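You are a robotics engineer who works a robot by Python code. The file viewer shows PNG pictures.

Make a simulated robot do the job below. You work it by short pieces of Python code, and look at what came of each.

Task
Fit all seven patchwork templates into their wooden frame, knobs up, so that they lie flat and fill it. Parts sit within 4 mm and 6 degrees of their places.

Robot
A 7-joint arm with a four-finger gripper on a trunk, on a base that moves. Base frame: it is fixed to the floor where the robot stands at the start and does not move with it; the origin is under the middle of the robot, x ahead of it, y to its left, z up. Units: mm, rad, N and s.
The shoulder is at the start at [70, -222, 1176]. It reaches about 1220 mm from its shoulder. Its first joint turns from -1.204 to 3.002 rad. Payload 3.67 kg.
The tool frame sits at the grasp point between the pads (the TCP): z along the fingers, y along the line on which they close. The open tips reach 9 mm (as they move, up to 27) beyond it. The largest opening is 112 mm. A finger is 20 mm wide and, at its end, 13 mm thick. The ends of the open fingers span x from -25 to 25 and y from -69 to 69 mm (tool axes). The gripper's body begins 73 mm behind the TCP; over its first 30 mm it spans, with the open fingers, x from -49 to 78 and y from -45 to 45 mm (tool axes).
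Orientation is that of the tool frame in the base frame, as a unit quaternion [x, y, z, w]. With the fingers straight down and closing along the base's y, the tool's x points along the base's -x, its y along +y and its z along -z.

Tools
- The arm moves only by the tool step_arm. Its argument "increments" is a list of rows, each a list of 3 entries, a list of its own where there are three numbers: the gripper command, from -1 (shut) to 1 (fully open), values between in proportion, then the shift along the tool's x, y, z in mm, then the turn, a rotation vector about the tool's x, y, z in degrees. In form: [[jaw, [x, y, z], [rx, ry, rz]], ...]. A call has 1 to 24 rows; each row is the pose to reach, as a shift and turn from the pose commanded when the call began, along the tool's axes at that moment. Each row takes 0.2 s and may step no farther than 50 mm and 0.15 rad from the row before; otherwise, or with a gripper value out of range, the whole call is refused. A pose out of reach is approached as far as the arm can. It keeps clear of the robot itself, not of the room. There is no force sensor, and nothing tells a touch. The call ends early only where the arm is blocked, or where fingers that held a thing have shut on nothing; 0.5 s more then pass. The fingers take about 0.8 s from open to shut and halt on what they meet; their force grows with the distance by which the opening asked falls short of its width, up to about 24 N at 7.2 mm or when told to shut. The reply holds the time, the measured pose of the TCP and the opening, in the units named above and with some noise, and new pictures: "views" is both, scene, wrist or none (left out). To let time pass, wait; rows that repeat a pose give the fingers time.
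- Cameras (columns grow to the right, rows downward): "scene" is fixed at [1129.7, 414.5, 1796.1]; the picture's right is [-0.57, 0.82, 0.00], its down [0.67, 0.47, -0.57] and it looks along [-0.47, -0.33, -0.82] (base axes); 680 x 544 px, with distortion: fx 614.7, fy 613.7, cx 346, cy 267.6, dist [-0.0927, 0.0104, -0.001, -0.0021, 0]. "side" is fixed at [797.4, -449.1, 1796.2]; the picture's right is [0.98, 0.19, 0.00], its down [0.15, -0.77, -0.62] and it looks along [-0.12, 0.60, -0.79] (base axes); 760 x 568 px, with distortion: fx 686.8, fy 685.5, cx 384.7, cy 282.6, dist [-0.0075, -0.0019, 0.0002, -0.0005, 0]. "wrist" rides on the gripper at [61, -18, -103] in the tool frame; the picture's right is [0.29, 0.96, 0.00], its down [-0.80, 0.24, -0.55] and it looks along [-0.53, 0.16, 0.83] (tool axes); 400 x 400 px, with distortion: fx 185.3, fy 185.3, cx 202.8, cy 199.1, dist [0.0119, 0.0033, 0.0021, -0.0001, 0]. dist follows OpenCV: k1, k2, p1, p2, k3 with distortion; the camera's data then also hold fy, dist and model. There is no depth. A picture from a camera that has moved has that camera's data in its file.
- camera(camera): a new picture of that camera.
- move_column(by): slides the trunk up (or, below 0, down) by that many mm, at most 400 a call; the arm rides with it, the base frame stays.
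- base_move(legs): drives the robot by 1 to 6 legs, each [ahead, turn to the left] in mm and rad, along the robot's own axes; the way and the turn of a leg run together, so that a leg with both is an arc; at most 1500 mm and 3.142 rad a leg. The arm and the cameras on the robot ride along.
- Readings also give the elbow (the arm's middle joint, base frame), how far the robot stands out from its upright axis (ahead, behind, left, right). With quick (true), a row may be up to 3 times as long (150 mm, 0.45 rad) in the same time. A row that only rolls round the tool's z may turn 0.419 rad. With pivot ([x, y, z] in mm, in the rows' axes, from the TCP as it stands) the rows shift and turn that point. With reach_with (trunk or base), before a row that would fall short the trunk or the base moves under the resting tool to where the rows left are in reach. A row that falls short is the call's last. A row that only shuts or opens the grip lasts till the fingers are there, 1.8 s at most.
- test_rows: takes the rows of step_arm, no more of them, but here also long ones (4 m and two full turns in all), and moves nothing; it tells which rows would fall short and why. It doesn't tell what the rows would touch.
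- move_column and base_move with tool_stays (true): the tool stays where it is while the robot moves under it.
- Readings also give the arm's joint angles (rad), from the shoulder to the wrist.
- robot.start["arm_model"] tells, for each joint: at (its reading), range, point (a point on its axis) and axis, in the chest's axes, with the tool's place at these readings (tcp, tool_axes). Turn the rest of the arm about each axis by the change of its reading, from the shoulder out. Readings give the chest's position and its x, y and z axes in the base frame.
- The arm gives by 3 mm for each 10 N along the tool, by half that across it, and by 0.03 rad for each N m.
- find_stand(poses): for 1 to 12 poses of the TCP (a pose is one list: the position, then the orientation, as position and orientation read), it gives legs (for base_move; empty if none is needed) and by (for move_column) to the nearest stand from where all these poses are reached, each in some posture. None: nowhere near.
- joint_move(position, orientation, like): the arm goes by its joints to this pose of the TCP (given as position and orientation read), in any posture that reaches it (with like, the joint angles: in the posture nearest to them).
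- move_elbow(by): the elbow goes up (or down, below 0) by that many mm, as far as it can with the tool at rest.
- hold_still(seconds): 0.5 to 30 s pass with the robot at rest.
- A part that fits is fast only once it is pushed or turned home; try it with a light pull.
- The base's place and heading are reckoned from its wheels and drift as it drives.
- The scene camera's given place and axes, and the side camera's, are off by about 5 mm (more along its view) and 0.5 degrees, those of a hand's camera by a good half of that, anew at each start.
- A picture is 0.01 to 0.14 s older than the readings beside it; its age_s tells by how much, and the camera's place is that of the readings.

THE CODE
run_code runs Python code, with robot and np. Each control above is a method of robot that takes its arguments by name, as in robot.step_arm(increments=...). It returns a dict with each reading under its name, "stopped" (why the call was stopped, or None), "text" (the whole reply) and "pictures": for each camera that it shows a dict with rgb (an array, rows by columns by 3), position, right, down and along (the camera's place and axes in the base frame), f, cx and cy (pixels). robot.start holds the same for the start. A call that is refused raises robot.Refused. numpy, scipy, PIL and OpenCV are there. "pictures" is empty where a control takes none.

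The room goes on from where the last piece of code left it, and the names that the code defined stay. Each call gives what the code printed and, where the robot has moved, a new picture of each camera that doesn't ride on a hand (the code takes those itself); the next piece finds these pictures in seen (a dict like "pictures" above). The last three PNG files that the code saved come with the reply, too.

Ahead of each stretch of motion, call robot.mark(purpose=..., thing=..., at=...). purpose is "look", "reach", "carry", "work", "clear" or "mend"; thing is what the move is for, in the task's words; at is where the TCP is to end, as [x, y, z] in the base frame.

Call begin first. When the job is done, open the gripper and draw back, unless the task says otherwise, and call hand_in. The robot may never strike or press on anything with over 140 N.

Request:
begin()

```text
The code runs in /workdir/runs/start0.
time: 0.0
position: [423.6, 332.4, 1230.0]
orientation: [0.0, 1.0, 0.0, -0.001]
finger_gap: 111.8
joint angles: [2.265, -0.077, 1.543, 1.71, 2.253, 1.41, -1.421]
elbow: [468.6, -146.1, 1504.1]
trunk travel left (down, up): [-624.0, 216.0]
robot x, y, heading: [0.2, 0.1, -0.003]
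stands out: [555.0, 280.0, 410.0, 300.0]
chest position: [-0.2, -0.6, 1175.1]
chest axes: [[1.0, 0.0, -0.0002], [0.0, 1.0, 0.0], [0.0002, 0.0, 1.0]]
at 0 s; pictures: scene, side
```

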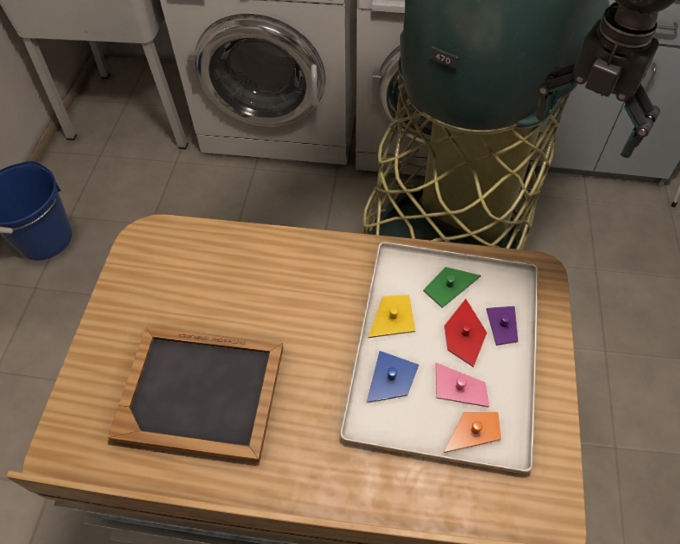

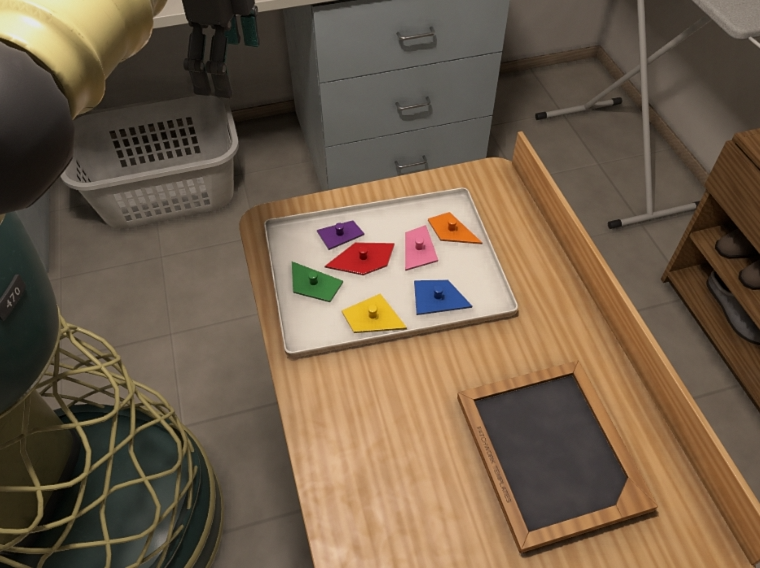

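```python
import cv2, os
from PIL import Image
s=robot.start
print(s.keys()); print(s['arm_model'])
print(s['text'])
for k,p in s['pictures'].items():
    print(k,{a:b for a,b in p.items() if a!='rgb'},p['rgb'].shape)
r=robot.camera(camera='wrist')
print(r['text']); print({a:b for a,b in r['pictures']['wrist'].items() if a!='rgb'})
Image.fromarray(r['pictures']['wrist']['rgb']).resize((800,800),Image.LANCZOS).save('w.png')
Image.fromarray(s['pictures']['scene']['rgb'][220:490,320:560]).resize((960,1080),Image.LANCZOS).save('a.png')
Image.fromarray(s['pictures']['side']['rgb'][170:370,250:530]).resize((1120,800),Image.LANCZOS).save('b.png')
```

```text
dict_keys(['stopped', 'text', 'time', 'position', 'orientation', 'finger_gap', 'joint angles', 'elbow', 'trunk travel left (down, up)', 'robot x, y, heading', 'stands out', 'chest position', 'chest axes', 'pictures', 'arm_model'])
{'at': [2.26544, -0.07714, 1.54217, 1.71007, 2.25252, 1.41075, -1.42157], 'range': [[-1.15192, 2.96706], [-0.40143, 2.56563], [-2.56563, 2.56563], [0.03491, 2.51327], [-2.86234, 2.86234], [-2.00713, 2.00713], [-3.00197, 3.00197]], 'point': [[69.8, -136.1, 0.1], [69.8, -221.4, 0.1], [189.3, -209.4, 99.7], [466.6, -144.9, 329.4], [471.6, 12.9, 327.7], [423.6, 331.6, 275.7], [423.7, 331.6, 220.7]], 'axis': [[0.0, -1.0, 0.0], [0.6402, 0.0, -0.7682], [0.7659, 0.0771, 0.6383], [-0.6416, 0.0286, 0.7665], [-0.1468, 0.9762, -0.1593], [-0.9889, -0.1488, -0.0002], [0.0002, 0.0, -1.0]], 'slides': [False, False, False, False, False, False, False], 'tcp': [423.7, 331.6, 54.2], 'tool_axes': [[-1.0, 0.0, -0.0002], [0.0, 1.0, 0.0], [0.0002, 0.0, -1.0]]}
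time: 0.0
position: [423.6, 332.4, 1230.0]
orientation: [0.0, 1.0, 0.0, -0.001]
finger_gap: 111.8
joint angles: [2.265, -0.077, 1.543, 1.71, 2.253, 1.41, -1.421]
elbow: [468.6, -146.1, 1504.1]
trunk travel left (down, up): [-624.0, 216.0]
robot x, y, heading: [0.2, 0.1, -0.003]
stands out: [555.0, 280.0, 410.0, 300.0]
chest position: [-0.2, -0.6, 1175.1]
chest axes: [[1.0, 0.0, -0.0002], [0.0, 1.0, 0.0], [0.0002, 0.0, 1.0]]
scene {'position': array([1129.7,  414.5, 1796.1]), 'right': array([-0.5695,  0.822 ,  0.    ]), 'down': array([ 0.6734,  0.4666, -0.5734]), 'along': array([-0.4713, -0.3265, -0.8193]), 'f': 614.7, 'cx': 346.0, 'cy': 267.6, 'fy': 613.7, 'dist': array([-0.0927,  0.0104, -0.001 , -0.0021,  0.    ]), 'model': 'radial', 'age_s': 0.072} (544, 680, 3)
wrist {'position': array([ 363. ,  312.4, 1333.2]), 'right': array([-2.868e-01,  9.580e-01,  1.000e-04]), 'down': array([0.7978, 0.2389, 0.5536]), 'along': array([ 0.5304,  0.1588, -0.8328]), 'f': 185.3, 'cx': 202.8, 'cy': 199.1, 'fy': 185.3, 'dist': array([ 0.0119,  0.0033,  0.0021, -0.0001,  0.    ]), 'model': 'radial', 'age_s': 0.049} (400, 400, 3)
side {'position': array([ 797.4, -449.1, 1796.2]), 'right': array([0.9822, 0.1877, 0.    ]), 'down': array([ 0.148 , -0.7742, -0.6154]), 'along': array([-0.1155,  0.6045, -0.7882]), 'f': 686.8, 'cx': 384.7, 'cy': 282.6, 'fy': 685.5, 'dist': array([-0.0075, -0.0019,  0.0002, -0.0005,  0.    ]), 'model': 'radial', 'age_s': 0.11} (568, 760, 3)
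taken
{'position': array([ 363. ,  312.4, 1333.2]), 'right': array([-2.868e-01,  9.580e-01,  1.000e-04]), 'down': array([0.7978, 0.2389, 0.5536]), 'along': array([ 0.5304,  0.1588, -0.8328]), 'f': 185.3, 'cx': 202.8, 'cy': 199.1, 'fy': 185.3, 'dist': array([ 0.0119,  0.0033,  0.0021, -0.0001,  0.    ]), 'model': 'radial', 'age_s': 0.049}
at 0 s; pictures: w.png, a.png, b.png
```

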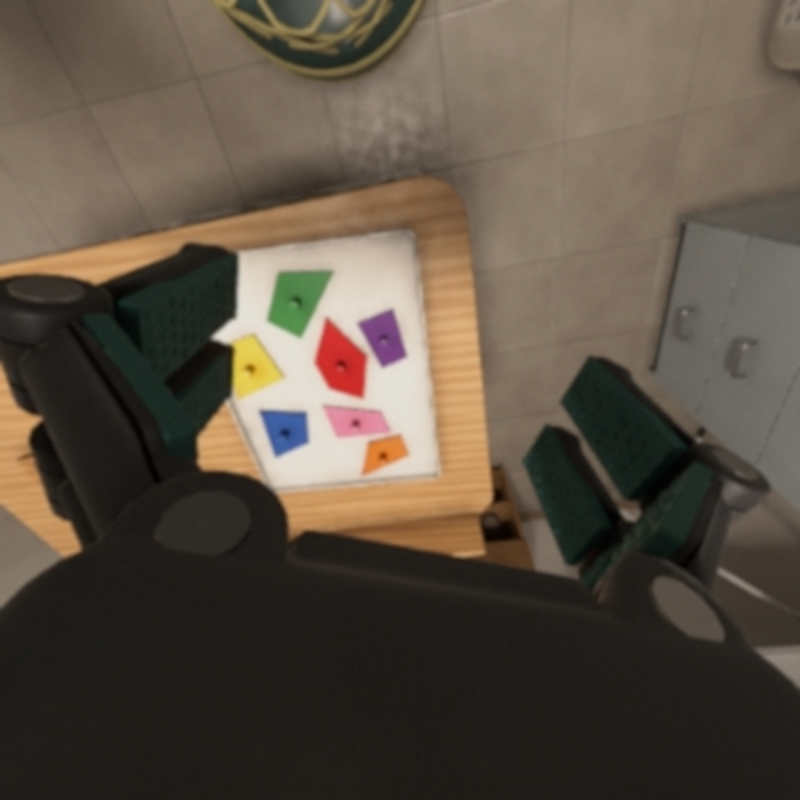

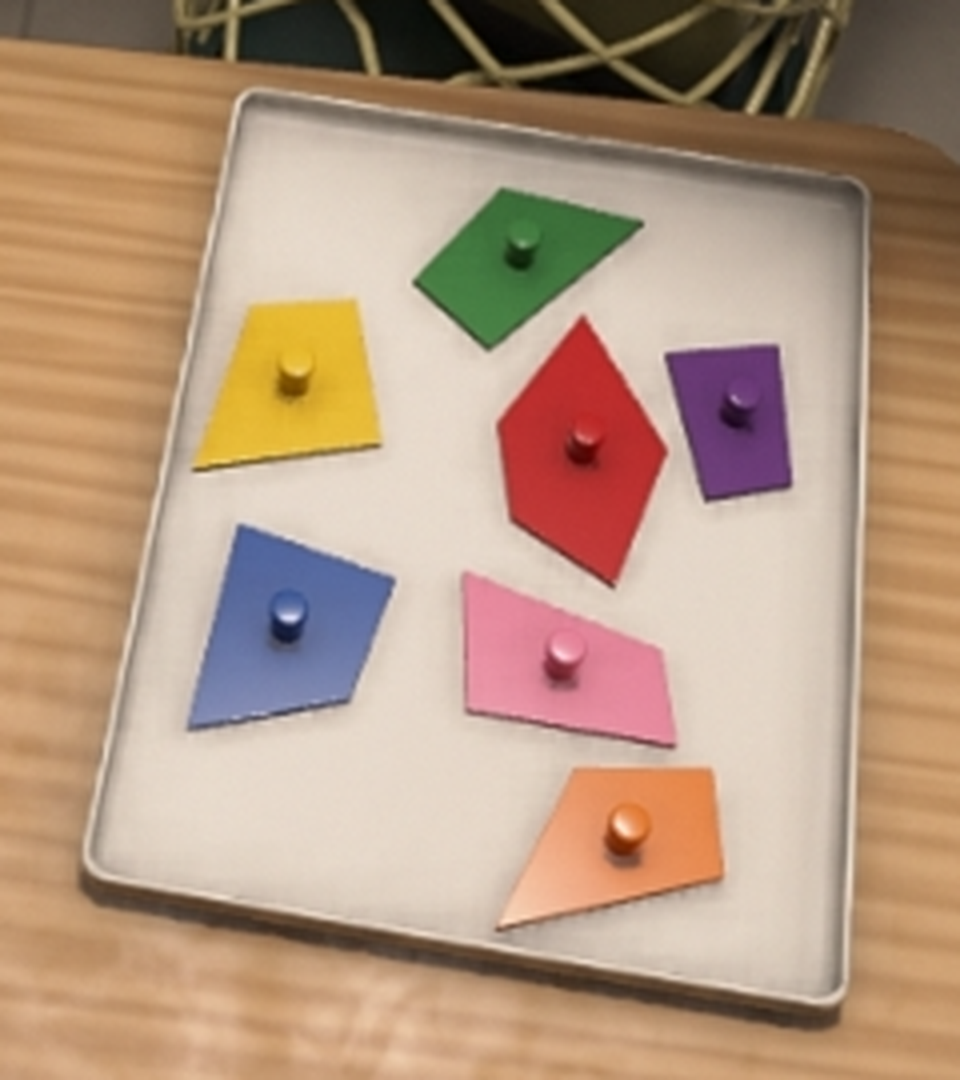

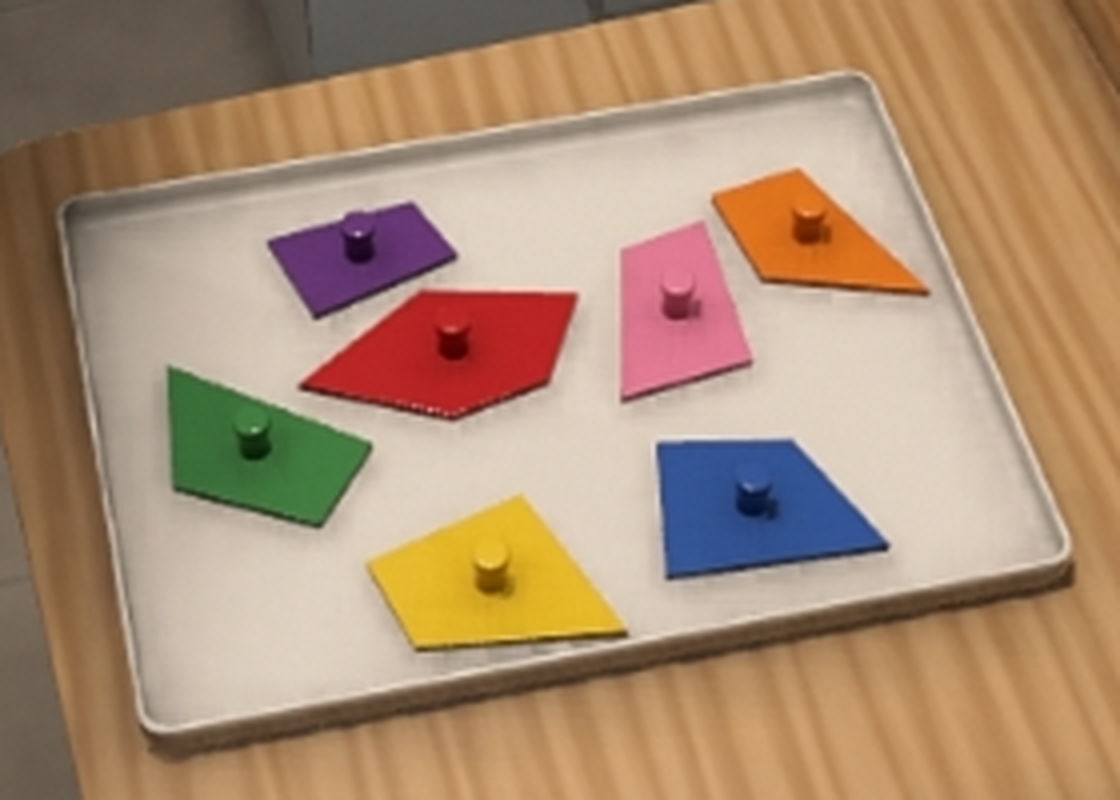

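```python
def grab(cam,n=8):
    ims=[];pp=[]
    for i in range(n):
        r=robot.camera(camera=cam); p=r['pictures'][cam]; ims.append(p['rgb'].astype(np.float32)); pp.append(p)
    p=dict(p); p['rgb']=np.mean(ims,0); p['sd']=np.std(ims,0).mean()
    for k in ['position','right','down','along']: p[k]=np.mean([q[k] for q in pp],0)
    return p
S0=grab('scene',12); D0=grab('side',12); W0=grab('wrist',12)
print(S0['sd'],D0['sd'],W0['sd'],W0['position'])
def crop(p,x0,y0,x1,y1,k,name):
    im=np.clip(p['rgb'][y0:y1,x0:x1],0,255).astype(np.uint8)
    im=cv2.resize(im,None,fx=k,fy=k,interpolation=cv2.INTER_CUBIC)
    Image.fromarray(im).save(name)
crop(S0,100,315,300,475,6,'a.png'); crop(D0,445,350,670,565,5,'b.png')
```

```text
0.71611 0.7164632 4.824503 [ 363.   312.4 1333.2]
at 0 s; pictures: a.png, b.png
```

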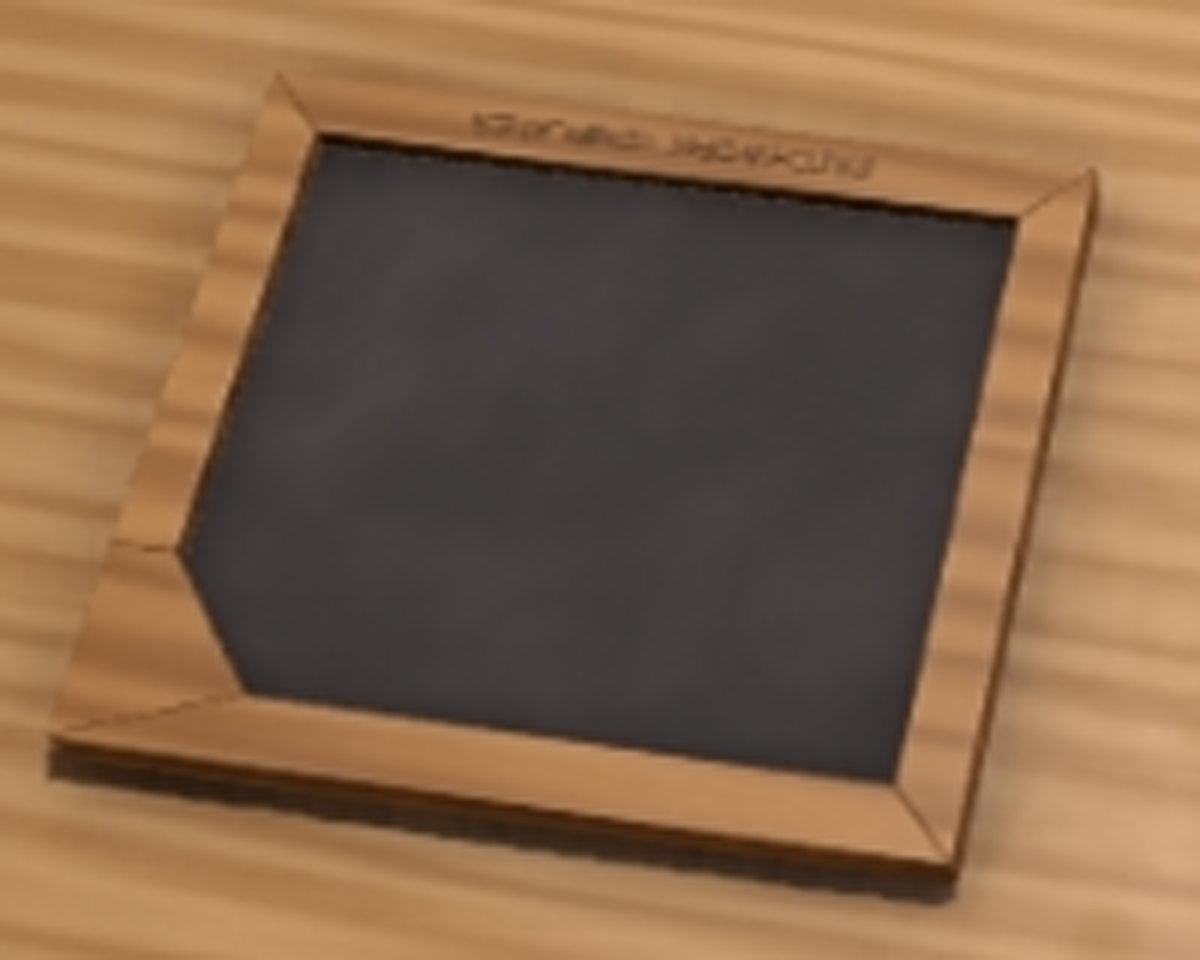

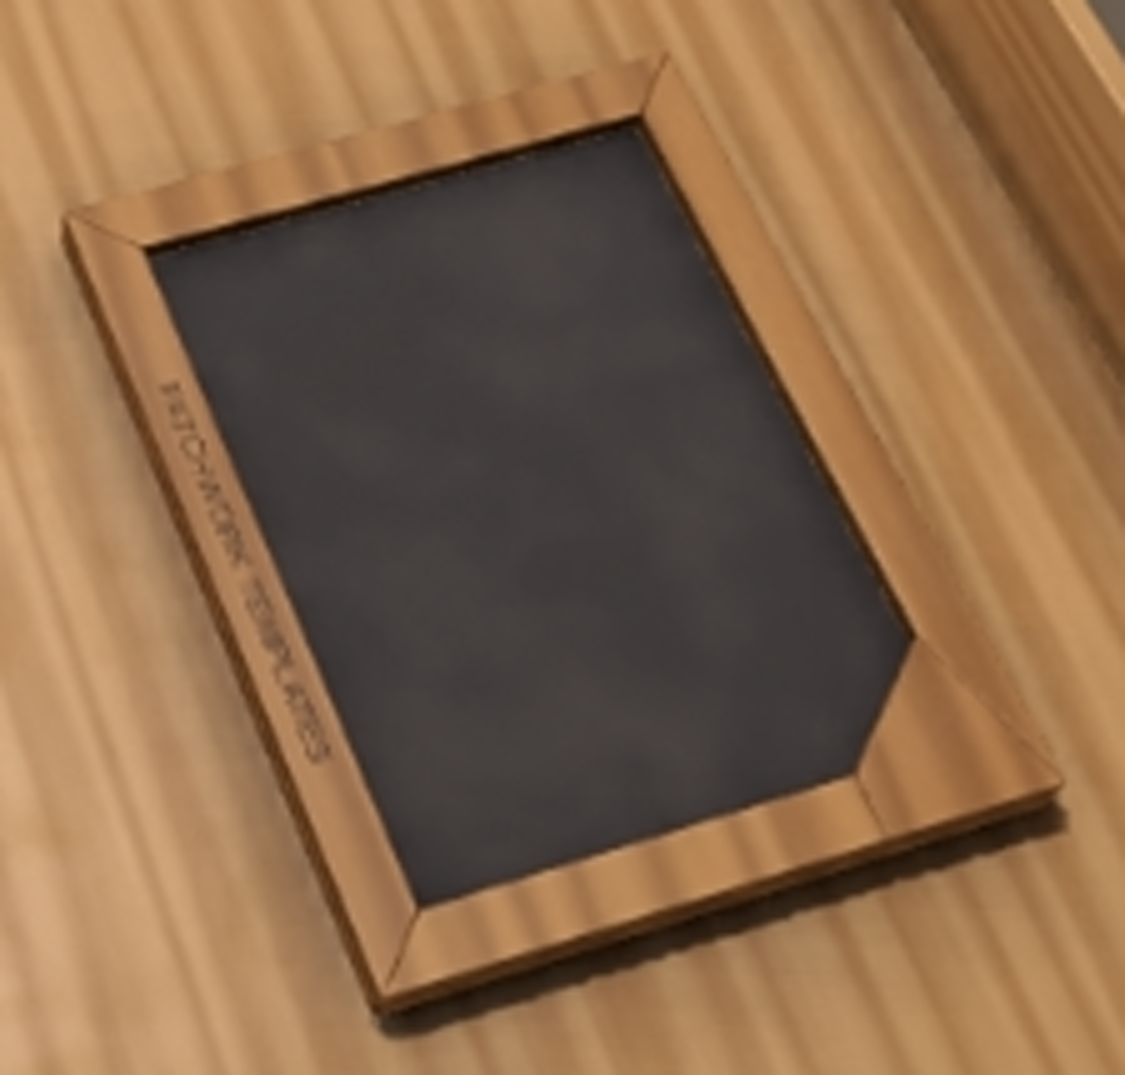

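```python
from scipy.spatial.transform import Rotation as Rot
from scipy.optimize import least_squares
from scipy.ndimage import map_coordinates
np.set_printoptions(precision=2,suppress=True,linewidth=160)
def Kof(p): return np.array([[p['f'],0,p['cx']],[0,p['fy'],p['cy']],[0,0,1.]])
def Rof(p):
    R=np.array([p['right'],p['down'],p['along']]).T
    u,_,v=np.linalg.svd(R); return u@v
def rays(p,uv):
    uv=np.asarray(uv,float).reshape(-1,1,2)
    n=cv2.undistortPointsIter(uv,Kof(p),np.array(p['dist']),None,None,(3,30,1e-10)).reshape(-1,2)
    d=np.c_[n,np.ones(len(n))]@Rof(p).T
    return d/np.linalg.norm(d,axis=1)[:,None]
def proj(p,X):
    X=np.asarray(X,float).reshape(-1,3)
    c=(X-p['position'])@Rof(p)
    x=c[:,0]/c[:,2];y=c[:,1]/c[:,2]
    k1,k2,p1,p2,k3=p['dist'];r2=x*x+y*y
    f=1+k1*r2+k2*r2**2+k3*r2**3
    xd=x*f+2*p1*x*y+p2*(r2+2*x*x); yd=y*f+p1*(r2+2*y*y)+2*p2*x*y
    return np.c_[xd*p['f']+p['cx'],yd*p['fy']+p['cy']]
def onz(p,uv,z):
    d=rays(p,uv); t=(z-p['position'][2])/d[:,2]
    return p['position']+d*t[:,None]
def tri(ps,uvs):
    A=np.zeros((3,3));b=np.zeros(3);L=[]
    for p,uv in zip(ps,uvs):
        d=rays(p,uv)[0];M=np.eye(3)-np.outer(d,d);A+=M;b+=M@p['position'];L.append((M,p['position']))
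    X=np.linalg.solve(A,b); return X,[np.linalg.norm(M@(X-o)) for M,o in L]
cs={'green':[(501,187),(644,221),(489,346),(414,282)],
'yellow':[(249,304),(356,298),(381,443),(193,467)],
'red':[(584,314),(667,451),(613,584),(511,517),(497,428)],
'purple':[(666,353),(778,345),(791,484),(706,498)],
'blue':[(239,524),(395,578),(349,698),(189,727)],
'pink':[(463,571),(661,649),(676,743),(467,709)],
'orange':[(574,769),(713,769),(723,875),(497,928)]}
cd={'green':[(174,486),(167,365),(372,443),(322,523)],
'yellow':[(415,647),(367,564),(521,494),(627,631)],
'red':[(300,385),(421,290),(578,293),(549,380),(455,416)],
'purple':[(316,315),(268,241),(414,202),(457,255)],
'blue':[(667,575),(657,441),(793,439),(888,545)],
'pink':[(622,399),(621,249),(703,221),(752,360)],
'orange':[(763,278),(712,195),(799,168),(929,291)]}
cs={k:np.array(v)/4+[320-.5,220-.5] for k,v in cs.items()}
cd={k:np.array(v)/4+[250-.5,170-.5] for k,v in cd.items()}
cs['fin']=np.array([(317,131),(1018,217),(895,783),(247,692),(178,549)])/6+[99.5,314.5]
cd['fin']=np.array([(419,909),(143,247),(642,115),(917,635),(856,775)])/5+[444.5,349.5]
cs['fout']=np.array([(276,69),(1094,167),(955,865),(48,737)])/6+[99.5,314.5]
cd['fout']=np.array([(383,997),(62,213),(669,50),(1064,783)])/5+[444.5,349.5]
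for k in cs:
    print(k)
    for a,b in zip(cs[k],cd[k]):
        X,e=tri([S0,D0],[a,b]); print('  ',X,np.round(e,1))
```

```text
green
   [515.31 198.88 896.68] [5.6 5.6]
   [495.29 260.78 897.24] [5.4 5.4]
   [590.74 235.84 896.79] [5.2 5.2]
   [579.86 192.28 895.41] [5.1 5.1]
yellow
   [630.48 139.24 895.92] [5. 5.]
   [602.13 175.66 895.76] [5.6 5.6]
   [656.86 221.88 895.59] [5.1 5.1]
   [710.89 163.14 895.02] [5.3 5.3]
red
   [553.14 261.66 896.06] [5.6 5.6]
   [592.73 323.13 896.44] [5. 5.]
   [660.38 333.49 897.23] [5.1 5.1]
   [656.69 284.   895.8 ] [5.3 5.3]
   [621.72 258.29 893.97] [4.7 4.7]
purple
   [550.86 300.5  896.85] [5.5 5.5]
   [519.68 338.88 896.81] [5.5 5.5]
   [578.34 373.39 897.45] [5.4 5.4]
   [603.54 346.75 896.15] [5.4 5.4]
blue
   [722.12 193.25 894.75] [5.3 5.3]
   [707.46 259.02 896.54] [5. 5.]
   [762.7  270.87 896.52] [5.4 5.4]
   [807.6  225.29 894.15] [5.6 5.6]
pink
   [688.86 279.91 895.24] [5.3 5.3]
   [674.4  363.01 896.6 ] [5. 5.]
   [707.09 386.45 896.87] [5.4 5.4]
   [739.87 311.45 895.28] [5.3 5.3]
orange
   [738.15 358.51 895.71] [5.2 5.2]
   [708.51 403.41 896.48] [5.5 5.5]
   [744.84 426.21 897.59] [5.4 5.4]
   [809.95 365.04 895.31] [5.7 5.7]
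fin
   [ 919.02 -127.3   904.1 ] [5.8 5.8]
   [828.6   49.47 905.56] [5.3 5.3]
   [969.6  121.97 904.92] [6.1 6.1]
   [1046.42  -28.09  903.49] [6.3 6.3]
   [1029.42  -70.44  903.7 ] [6.5 6.5]
fout
   [ 911.46 -151.11  903.72] [5.8 5.8]
   [804.3   56.66 904.62] [5.1 5.1]
   [977.16 146.98 904.34] [6.2 6.2]
   [1084.31  -61.91  901.75] [6. 6.]
at 0 s; pictures: none, as the robot has not moved
```

```python
def area(P): return 0.5*np.sum(P[:,0]*np.roll(P[:,1],-1)-P[:,1]*np.roll(P[:,0],-1))
def desc(P):
    e=np.roll(P,-1,0)-P; L=np.linalg.norm(e,axis=1); a=np.arctan2(e[:,1],e[:,0])
    ang=180-np.abs(np.degrees((a-np.roll(a,1)+np.pi)%(2*np.pi)-np.pi))
    return L,ang
names=['green','yellow','red','purple','blue','pink','orange']
for k in cs:
    z=896 if k in names else 904.3
    for p,c in ((S0,cs),(D0,cd)):
        P=onz(p,c[k],z)[:,:2]; print(k,round(area(P)),*desc(P))
def ortho(p,x0,x1,y0,y1,z,k):
    xs=np.arange(x0,x1,1/k); ys=np.arange(y1,y0,-1/k)
    X,Y=np.meshgrid(xs,ys); uv=proj(p,np.c_[X.ravel(),Y.ravel(),np.full(X.size,z)]).astype(np.float32)
    return np.clip(cv2.remap(p['rgb'].astype(np.float32),uv[:,0].reshape(X.shape),uv[:,1].reshape(X.shape),cv2.INTER_CUBIC),0,255).astype(np.uint8)
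Image.fromarray(ortho(S0,470,840,110,450,896,3)).save('a.png')
Image.fromarray(ortho(D0,470,840,110,450,896,3)).save('b.png')
Image.fromarray(ortho(W0,470,840,110,450,896,3)).save('c.png')
```

```text
green -4197 [65.17 99.49 44.5  66.44] [113.6   57.38  91.63  97.39]
green -4178 [65.48 98.58 45.61 64.72] [114.36  57.23  91.12  97.29]
yellow -4709 [46.75 72.31 79.69 84.27] [111.59  91.35  93.02  64.04]
yellow -4618 [45.18 71.31 80.13 84.  ] [111.74  92.84  92.02  63.39]
red -5367 [73.39 68.18 49.49 42.06 71.07] [ 59.43 131.9   77.58 131.21 139.88]
red -5439 [73.24 68.44 50.8  44.13 68.14] [ 61.46 131.43  76.95 130.92 139.25]
purple -2987 [49.62 68.07 37.28 70.79] [ 88.08  81.45 103.84  86.63]
purple -2972 [49.24 68.14 37.62 69.74] [ 88.31  81.88 101.56  88.25]
blue -4555 [67.12 56.31 64.17 91.39] [ 82.38  89.23 123.05  65.33]
blue -4680 [68.68 56.81 65.24 91.2 ] [ 82.45  89.22 121.79  66.55]
pink -3965 [84.32 40.   82.26 60.09] [ 68.42 116.09  77.95  97.54]
pink -4015 [85.46 40.47 82.75 59.9 ] [ 68.22 115.32  77.98  98.48]
orange -3573 [54.37 42.69 89.97 71.93] [118.63  88.36 104.78  48.22]
orange -3640 [53.83 43.4  90.79 72.4 ] [118.26  90.47 102.5   48.77]
fin -30823 [197.62 158.73 167.71  45.67 124.05] [ 89.63  90.22  89.78 130.61 139.76]
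fin -31144 [199.19 159.16 168.92  45.52 124.69] [ 90.11  89.81  90.11 131.3  138.67]
fout -45425 [232.64 194.79 233.39 195.11] [89.69 90.53 89.55 90.23]
fout -45709 [234.21 195.88 234.81 193.95] [90.24 89.94 89.59 90.23]
at 0 s; pictures: a.png, b.png, c.png
```

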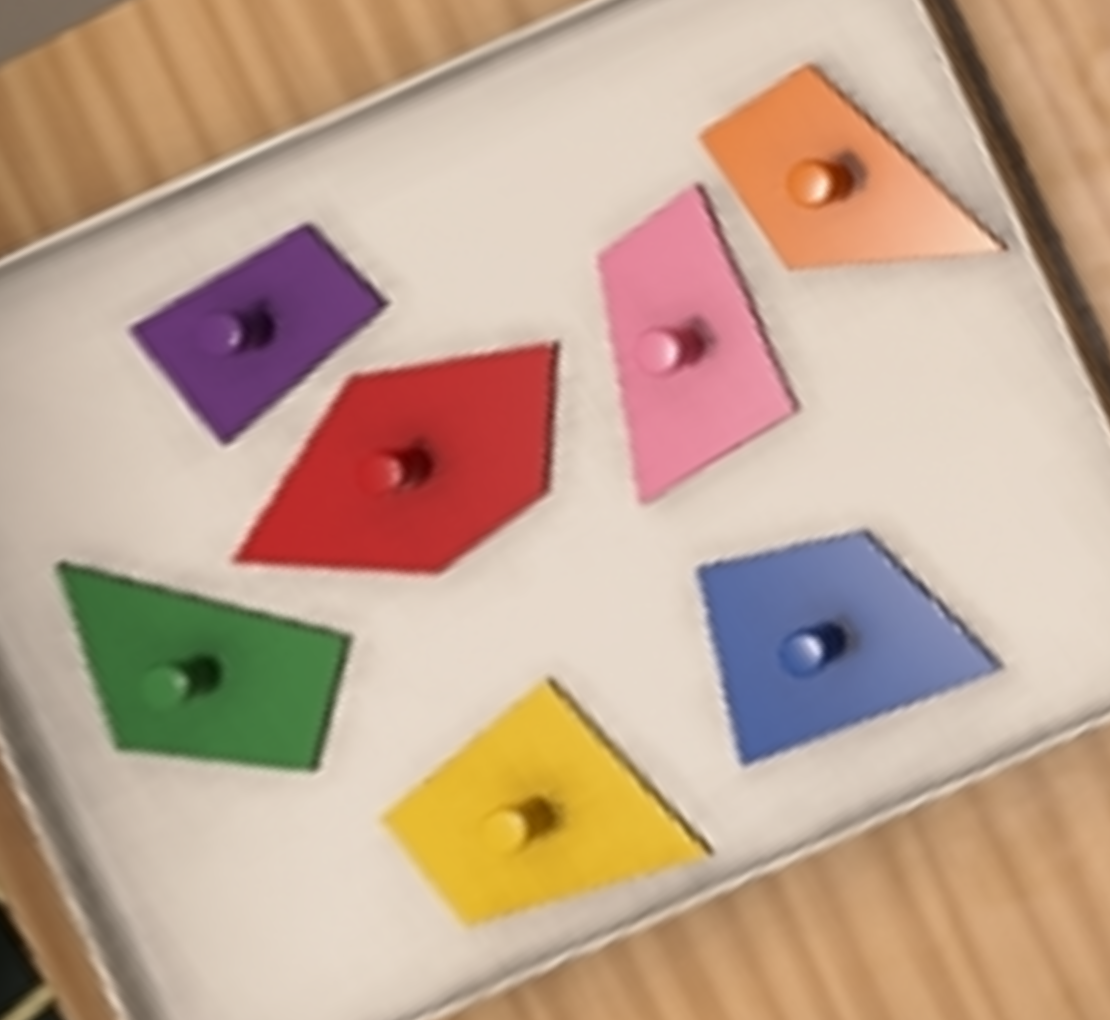

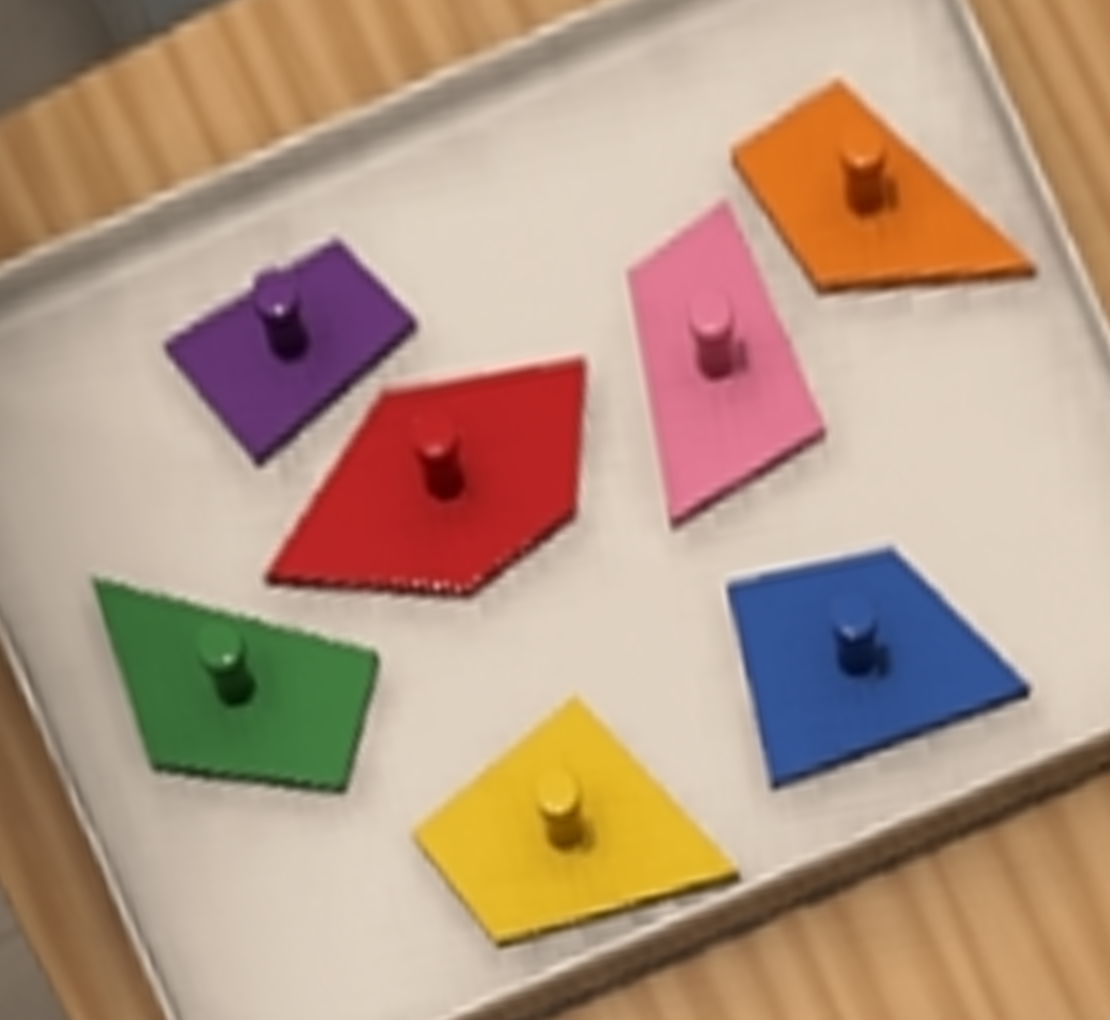

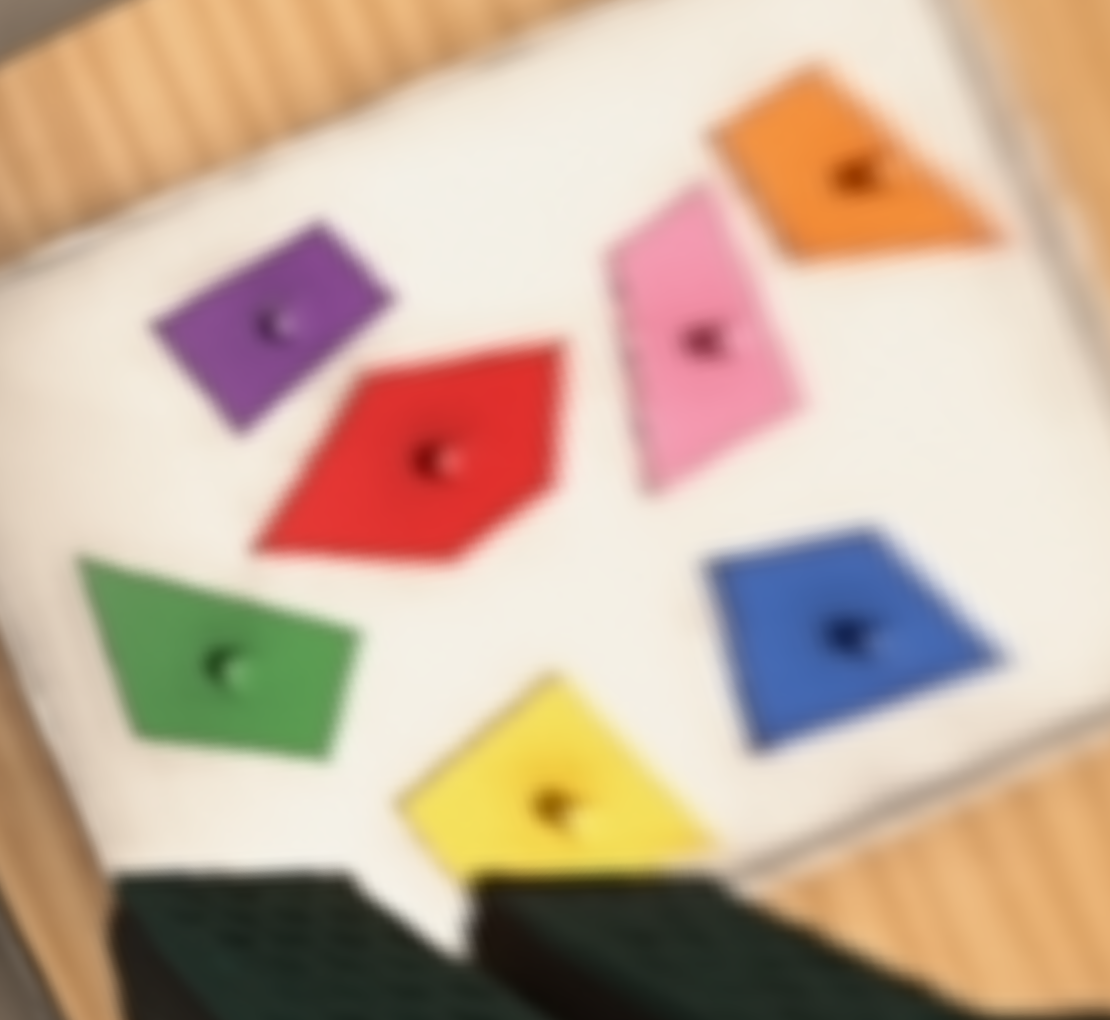

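```python
crop(S0,520,0,680,170,6,'a.png'); crop(D0,160,0,280,110,8,'b.png'); crop(W0,0,0,400,400,3,'c.png')
try:
    import shapely; print(shapely.__version__)
except Exception as e: print(e)
try:
    import matplotlib; print(matplotlib.__version__)
except Exception as e: print(e)
import time; print(os.cpu_count())
```

```text
No module named 'shapely'
No module named 'matplotlib'
2
at 0 s; pictures: a.png, b.png, c.png
```

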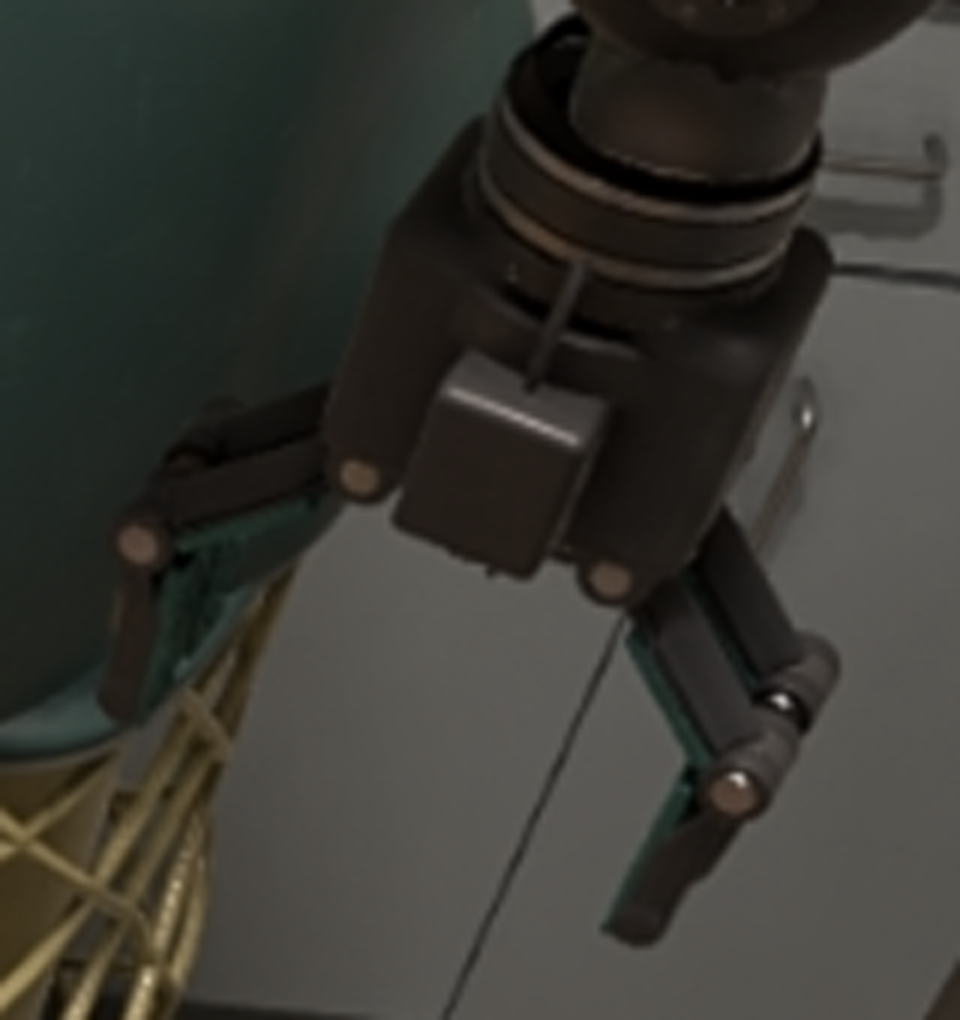

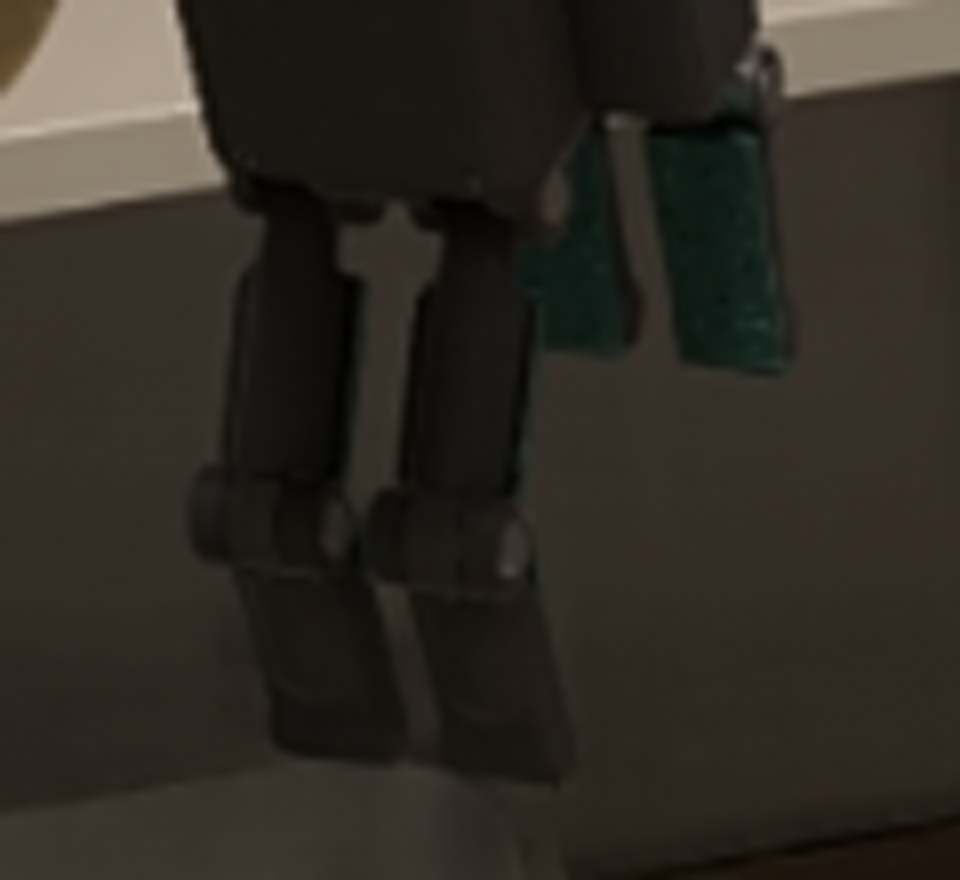

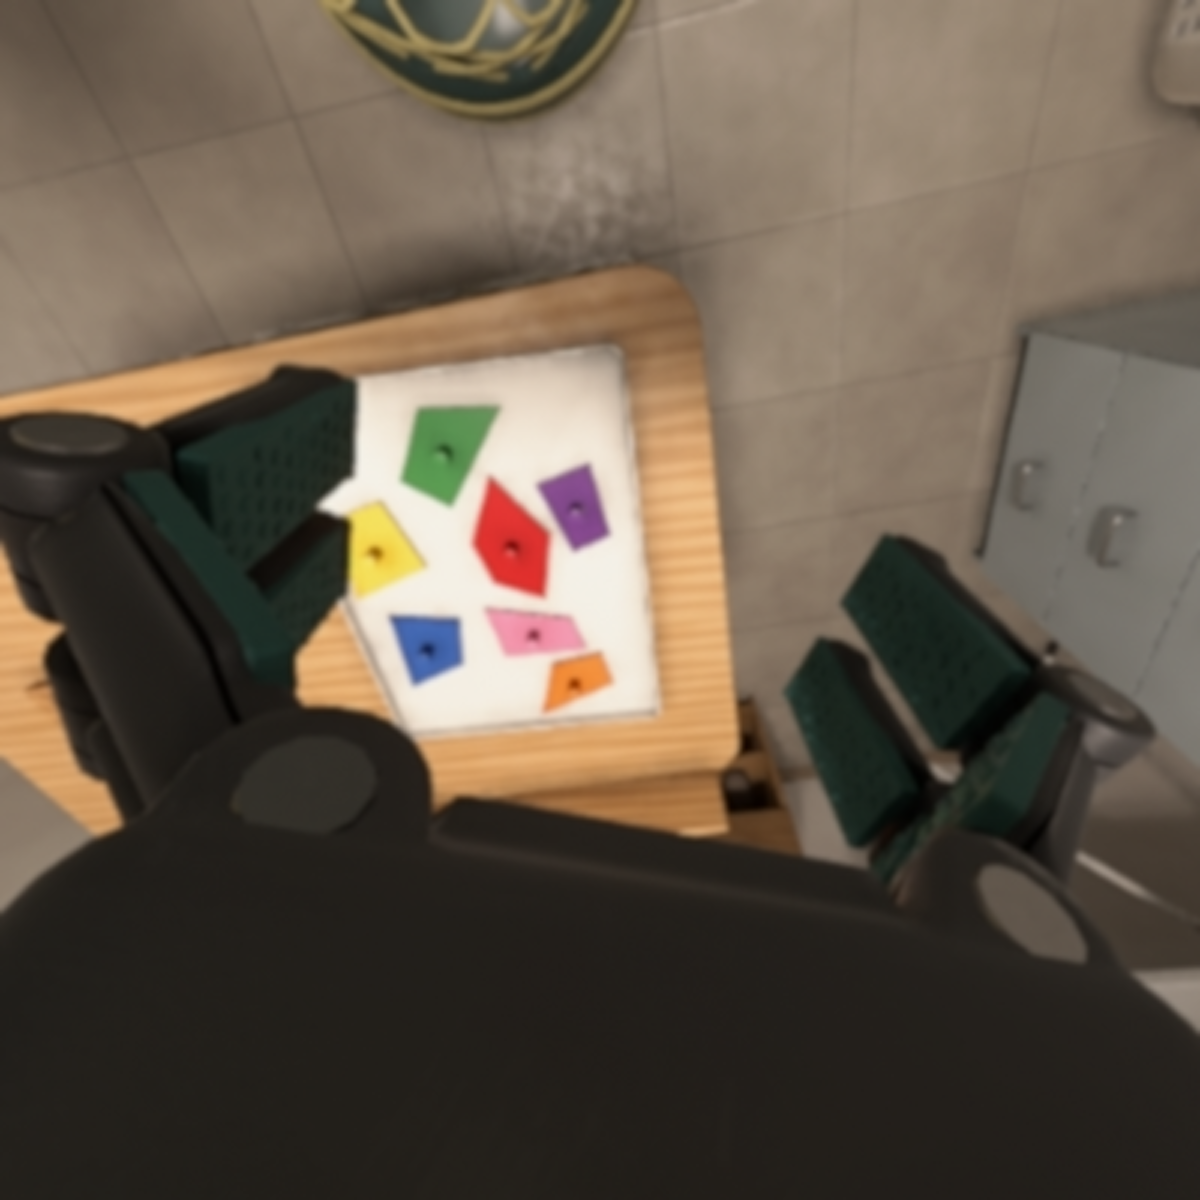

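```python
T0p=np.array(s['position']); T0R=Rot.from_quat(s['orientation']).as_matrix()
Wt=dict(W0); Wt['position']=T0R.T@(W0['position']-T0p)
for k in ['right','down','along']: Wt[k]=T0R.T@W0[k]
print({k:Wt[k] for k in ['position','right','down','along']})
def ony(p,uv,y):
    d=rays(p,uv); t=(y-p['position'][1])/d[:,1]; return p['position']+d*t[:,None]
print(ony(Wt,np.array([(885,535),(841,601),(818,638),(785,692),(1030,675),(952,748),(850,845)])/3-.5,56))
print(ony(Wt,np.array([(356,380),(354,476),(350,521),(348,594),(185,470)])/3-.5,-56))
# knobs: top centres in ortho pictures
ks={'green':(165,686),'yellow':(507,828),'red':(380,473),'purple':(220,333),'blue':(803,653),'pink':(659,351),'orange':(810,182)}
kd={'green':(223,646),'yellow':(559,791),'red':(435,434),'purple':(276,292),'blue':(854,617),'pink':(711,313),'orange':(862,153)}
def o2w(v): return [470+v[0]/3,450-v[1]/3,896]
def cen(P):
    x,y=P[:,0],P[:,1];c=x*np.roll(y,-1)-y*np.roll(x,-1);A=c.sum()/2
    return np.array([((x+np.roll(x,-1))*c).sum(),((y+np.roll(y,-1))*c).sum()])/(6*A)
PC={}
for k in cs: PC[k]=np.array([tri([S0,D0],[a,b])[0] for a,b in zip(cs[k],cd[k])])
for k in names:
    X,e=tri([S0,D0],[proj(S0,o2w(ks[k])),proj(D0,o2w(kd[k]))]); print(k,X,cen(PC[k]),X[2]-PC[k][:,2].mean())
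```

```text
{'position': array([  60.81,  -20.  , -103.08]), 'right': array([0.29, 0.96, 0.  ]), 'down': array([-0.8 ,  0.24, -0.56]), 'along': array([-0.53,  0.16,  0.83])}
[[ 23.22  56.     9.61]
 [  4.08  56.    10.14]
 [ -7.67  56.     9.9 ]
 [-26.61  56.     9.31]
 [ 25.32  56.   -39.76]
 [  7.34  56.   -38.67]
 [-24.66  56.   -36.84]]
[[ 26.92 -56.    -1.27]
 [  8.21 -56.    -0.18]
 [ -1.27 -56.    -1.23]
 [-20.12 -56.    -0.43]
 [ 28.13 -56.   -47.61]]
green [544.27 224.14 915.04] [543.58 223.9 ] 18.50672983531365
yellow [654.15 177.34 913.35] [653.22 176.23] 17.778093338897975
red [613.79 293.41 914.83] [613.65 293.21] 18.930233267905237
purple [562.19 339.16 915.73] [561.81 338.73] 18.915592473292122
blue [750.65 234.26 913.22] [750.24 234.49] 17.729433542134643
pink [704.14 333.05 914.36] [703.52 332.57] 18.363115074231814
orange [752.93 387.83 912.12] [753.37 387.4 ] 15.842209852760334
at 0 s; pictures: none, as the robot has not moved
```

```python
def R2(a): return np.array([[np.cos(a),-np.sin(a)],[np.sin(a),np.cos(a)]])
def lines(P):  # clockwise polygon -> outward normals, offsets
    e=np.roll(P,-1,0)-P; e=e/np.linalg.norm(e,axis=1)[:,None]; n=np.c_[-e[:,1],e[:,0]]
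    return n,(n*P).sum(1)
def fromlines(n,d):
    return np.array([np.linalg.solve(np.array([n[i-1],n[i]]),[d[i-1],d[i]]) for i in range(len(n))])
def grow(P,g):
    n,d=lines(P); return fromlines(n,d+g)
def inter(A,B):
    n,d=lines(B); P=A
    for ni,di in zip(n,d):
        if len(P)<3: return 0.
        v=P@ni-di
        if (v<=0).all(): continue
        if (v>=0).all(): return 0.
        Q=[]
        for i in range(len(P)):
            j=(i+1)%len(P)
            if v[i]<=0: Q.append(P[i])
            if v[i]*v[j]<0: Q.append(P[i]+(P[j]-P[i])*v[i]/(v[i]-v[j]))
        P=np.array(Q)
    return abs(area(P)) if len(P)>2 else 0.
SH={k:PC[k][:,:2]-cen(PC[k]) for k in names}
G={k:grow(SH[k],0.6) for k in names}
F=grow(PC['fin'][:,:2],-0.6)
def inside(P,q): n,d=lines(P); return (n@q-d).max()<0
def corners(placed):
    # directed edges with free space on the right
    E=[(F[i],F[(i+1)%5]) for i in range(5)]
    for P in placed: E+=[(P[(i+1)%len(P)],P[i]) for i in range(len(P))]
    out=[]
    for a0,a1 in E:
        for b0,b1 in E:
            La=np.linalg.norm(a1-a0);Lb=np.linalg.norm(b1-b0);u=(a1-a0)/La;v=(b1-b0)/Lb
            cr=u[0]*v[1]-u[1]*v[0]
            if cr>-0.2: continue
            t,w=np.linalg.solve(np.c_[u,-v],b0-a0)
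            if t<8 or t>La+5 or w<-5 or w>Lb-8: continue
            c=a0+t*u; m=(v-u)/np.linalg.norm(v-u); q=c+10*m
            if inside(F,q) and not any(inside(grow(P,1.5),q) for P in placed): out.append((np.degrees(np.arccos(-u@v)),c,u,v))
    return sorted(out,key=lambda o:o[0])
sols=[]
def dfs(pl,cost):
    if len(pl)==7: sols.append((cost,dict(pl))); return
    Ps=[v[2] for v in pl.values()]
    C=corners(Ps)
    if not C: return
    ang,c,u,v=C[0]
    for k in names:
        if k in pl: continue
        P=G[k]
        for i in range(len(P)):
            e=P[(i+1)%len(P)]-P[i]; a=np.arctan2(v[1],v[0])-np.arctan2(e[1],e[0])
            t=c-R2(a)@P[i]; Q=P@R2(a).T+t
            o=abs(area(Q))-inter(Q,F)+sum(inter(Q,B) for B in Ps)
            if o<280: dfs({**pl,k:(t,a,Q)},cost+o)
t0=time.time(); dfs({},0); print(time.time()-t0,len(sols))
sols.sort(key=lambda x:x[0])
wrap=lambda a:(a+np.pi)%(2*np.pi)-np.pi
for c,so in sols[:6]: print(round(c),{k:(v[0].round(),round(np.degrees(wrap(v[1])))) for k,v in so.items()})
COL={'green':(50,130,50),'yellow':(235,195,30),'red':(200,30,30),'purple':(100,40,130),'blue':(40,80,170),'pink':(235,120,160),'orange':(235,120,20)}
def drawsol(polys,Fr,name):
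    im=np.full((1000,1000,3),30,np.uint8); f=lambda P:np.round(np.c_[(P[:,0]-800)*3.6,(135-P[:,1])*3.6]*16).astype(np.int32)
    for k,P in polys.items(): cv2.fillPoly(im,[f(P)],COL[k],cv2.LINE_AA,4)
    cv2.polylines(im,[f(Fr)],True,(255,255,255),1,cv2.LINE_AA,4); Image.fromarray(im).save(name)
if sols: drawsol({k:SH[k]@R2(v[1]).T+v[0] for k,v in sols[0][1].items()},PC['fin'],'a.png')
```

```text
30.179182767868042 1
290 {'orange': (array([939., -82.]), 85), 'red': (array([1002.,  -41.]), 33), 'pink': (array([900., -32.]), -177), 'yellow': (array([947.,  -1.]), -93), 'blue': (array([879.,  35.]), 15), 'green': (array([941.,  80.]), 42), 'purple': (array([987.,  37.]), -93)}
at 0 s; pictures: a.png
```

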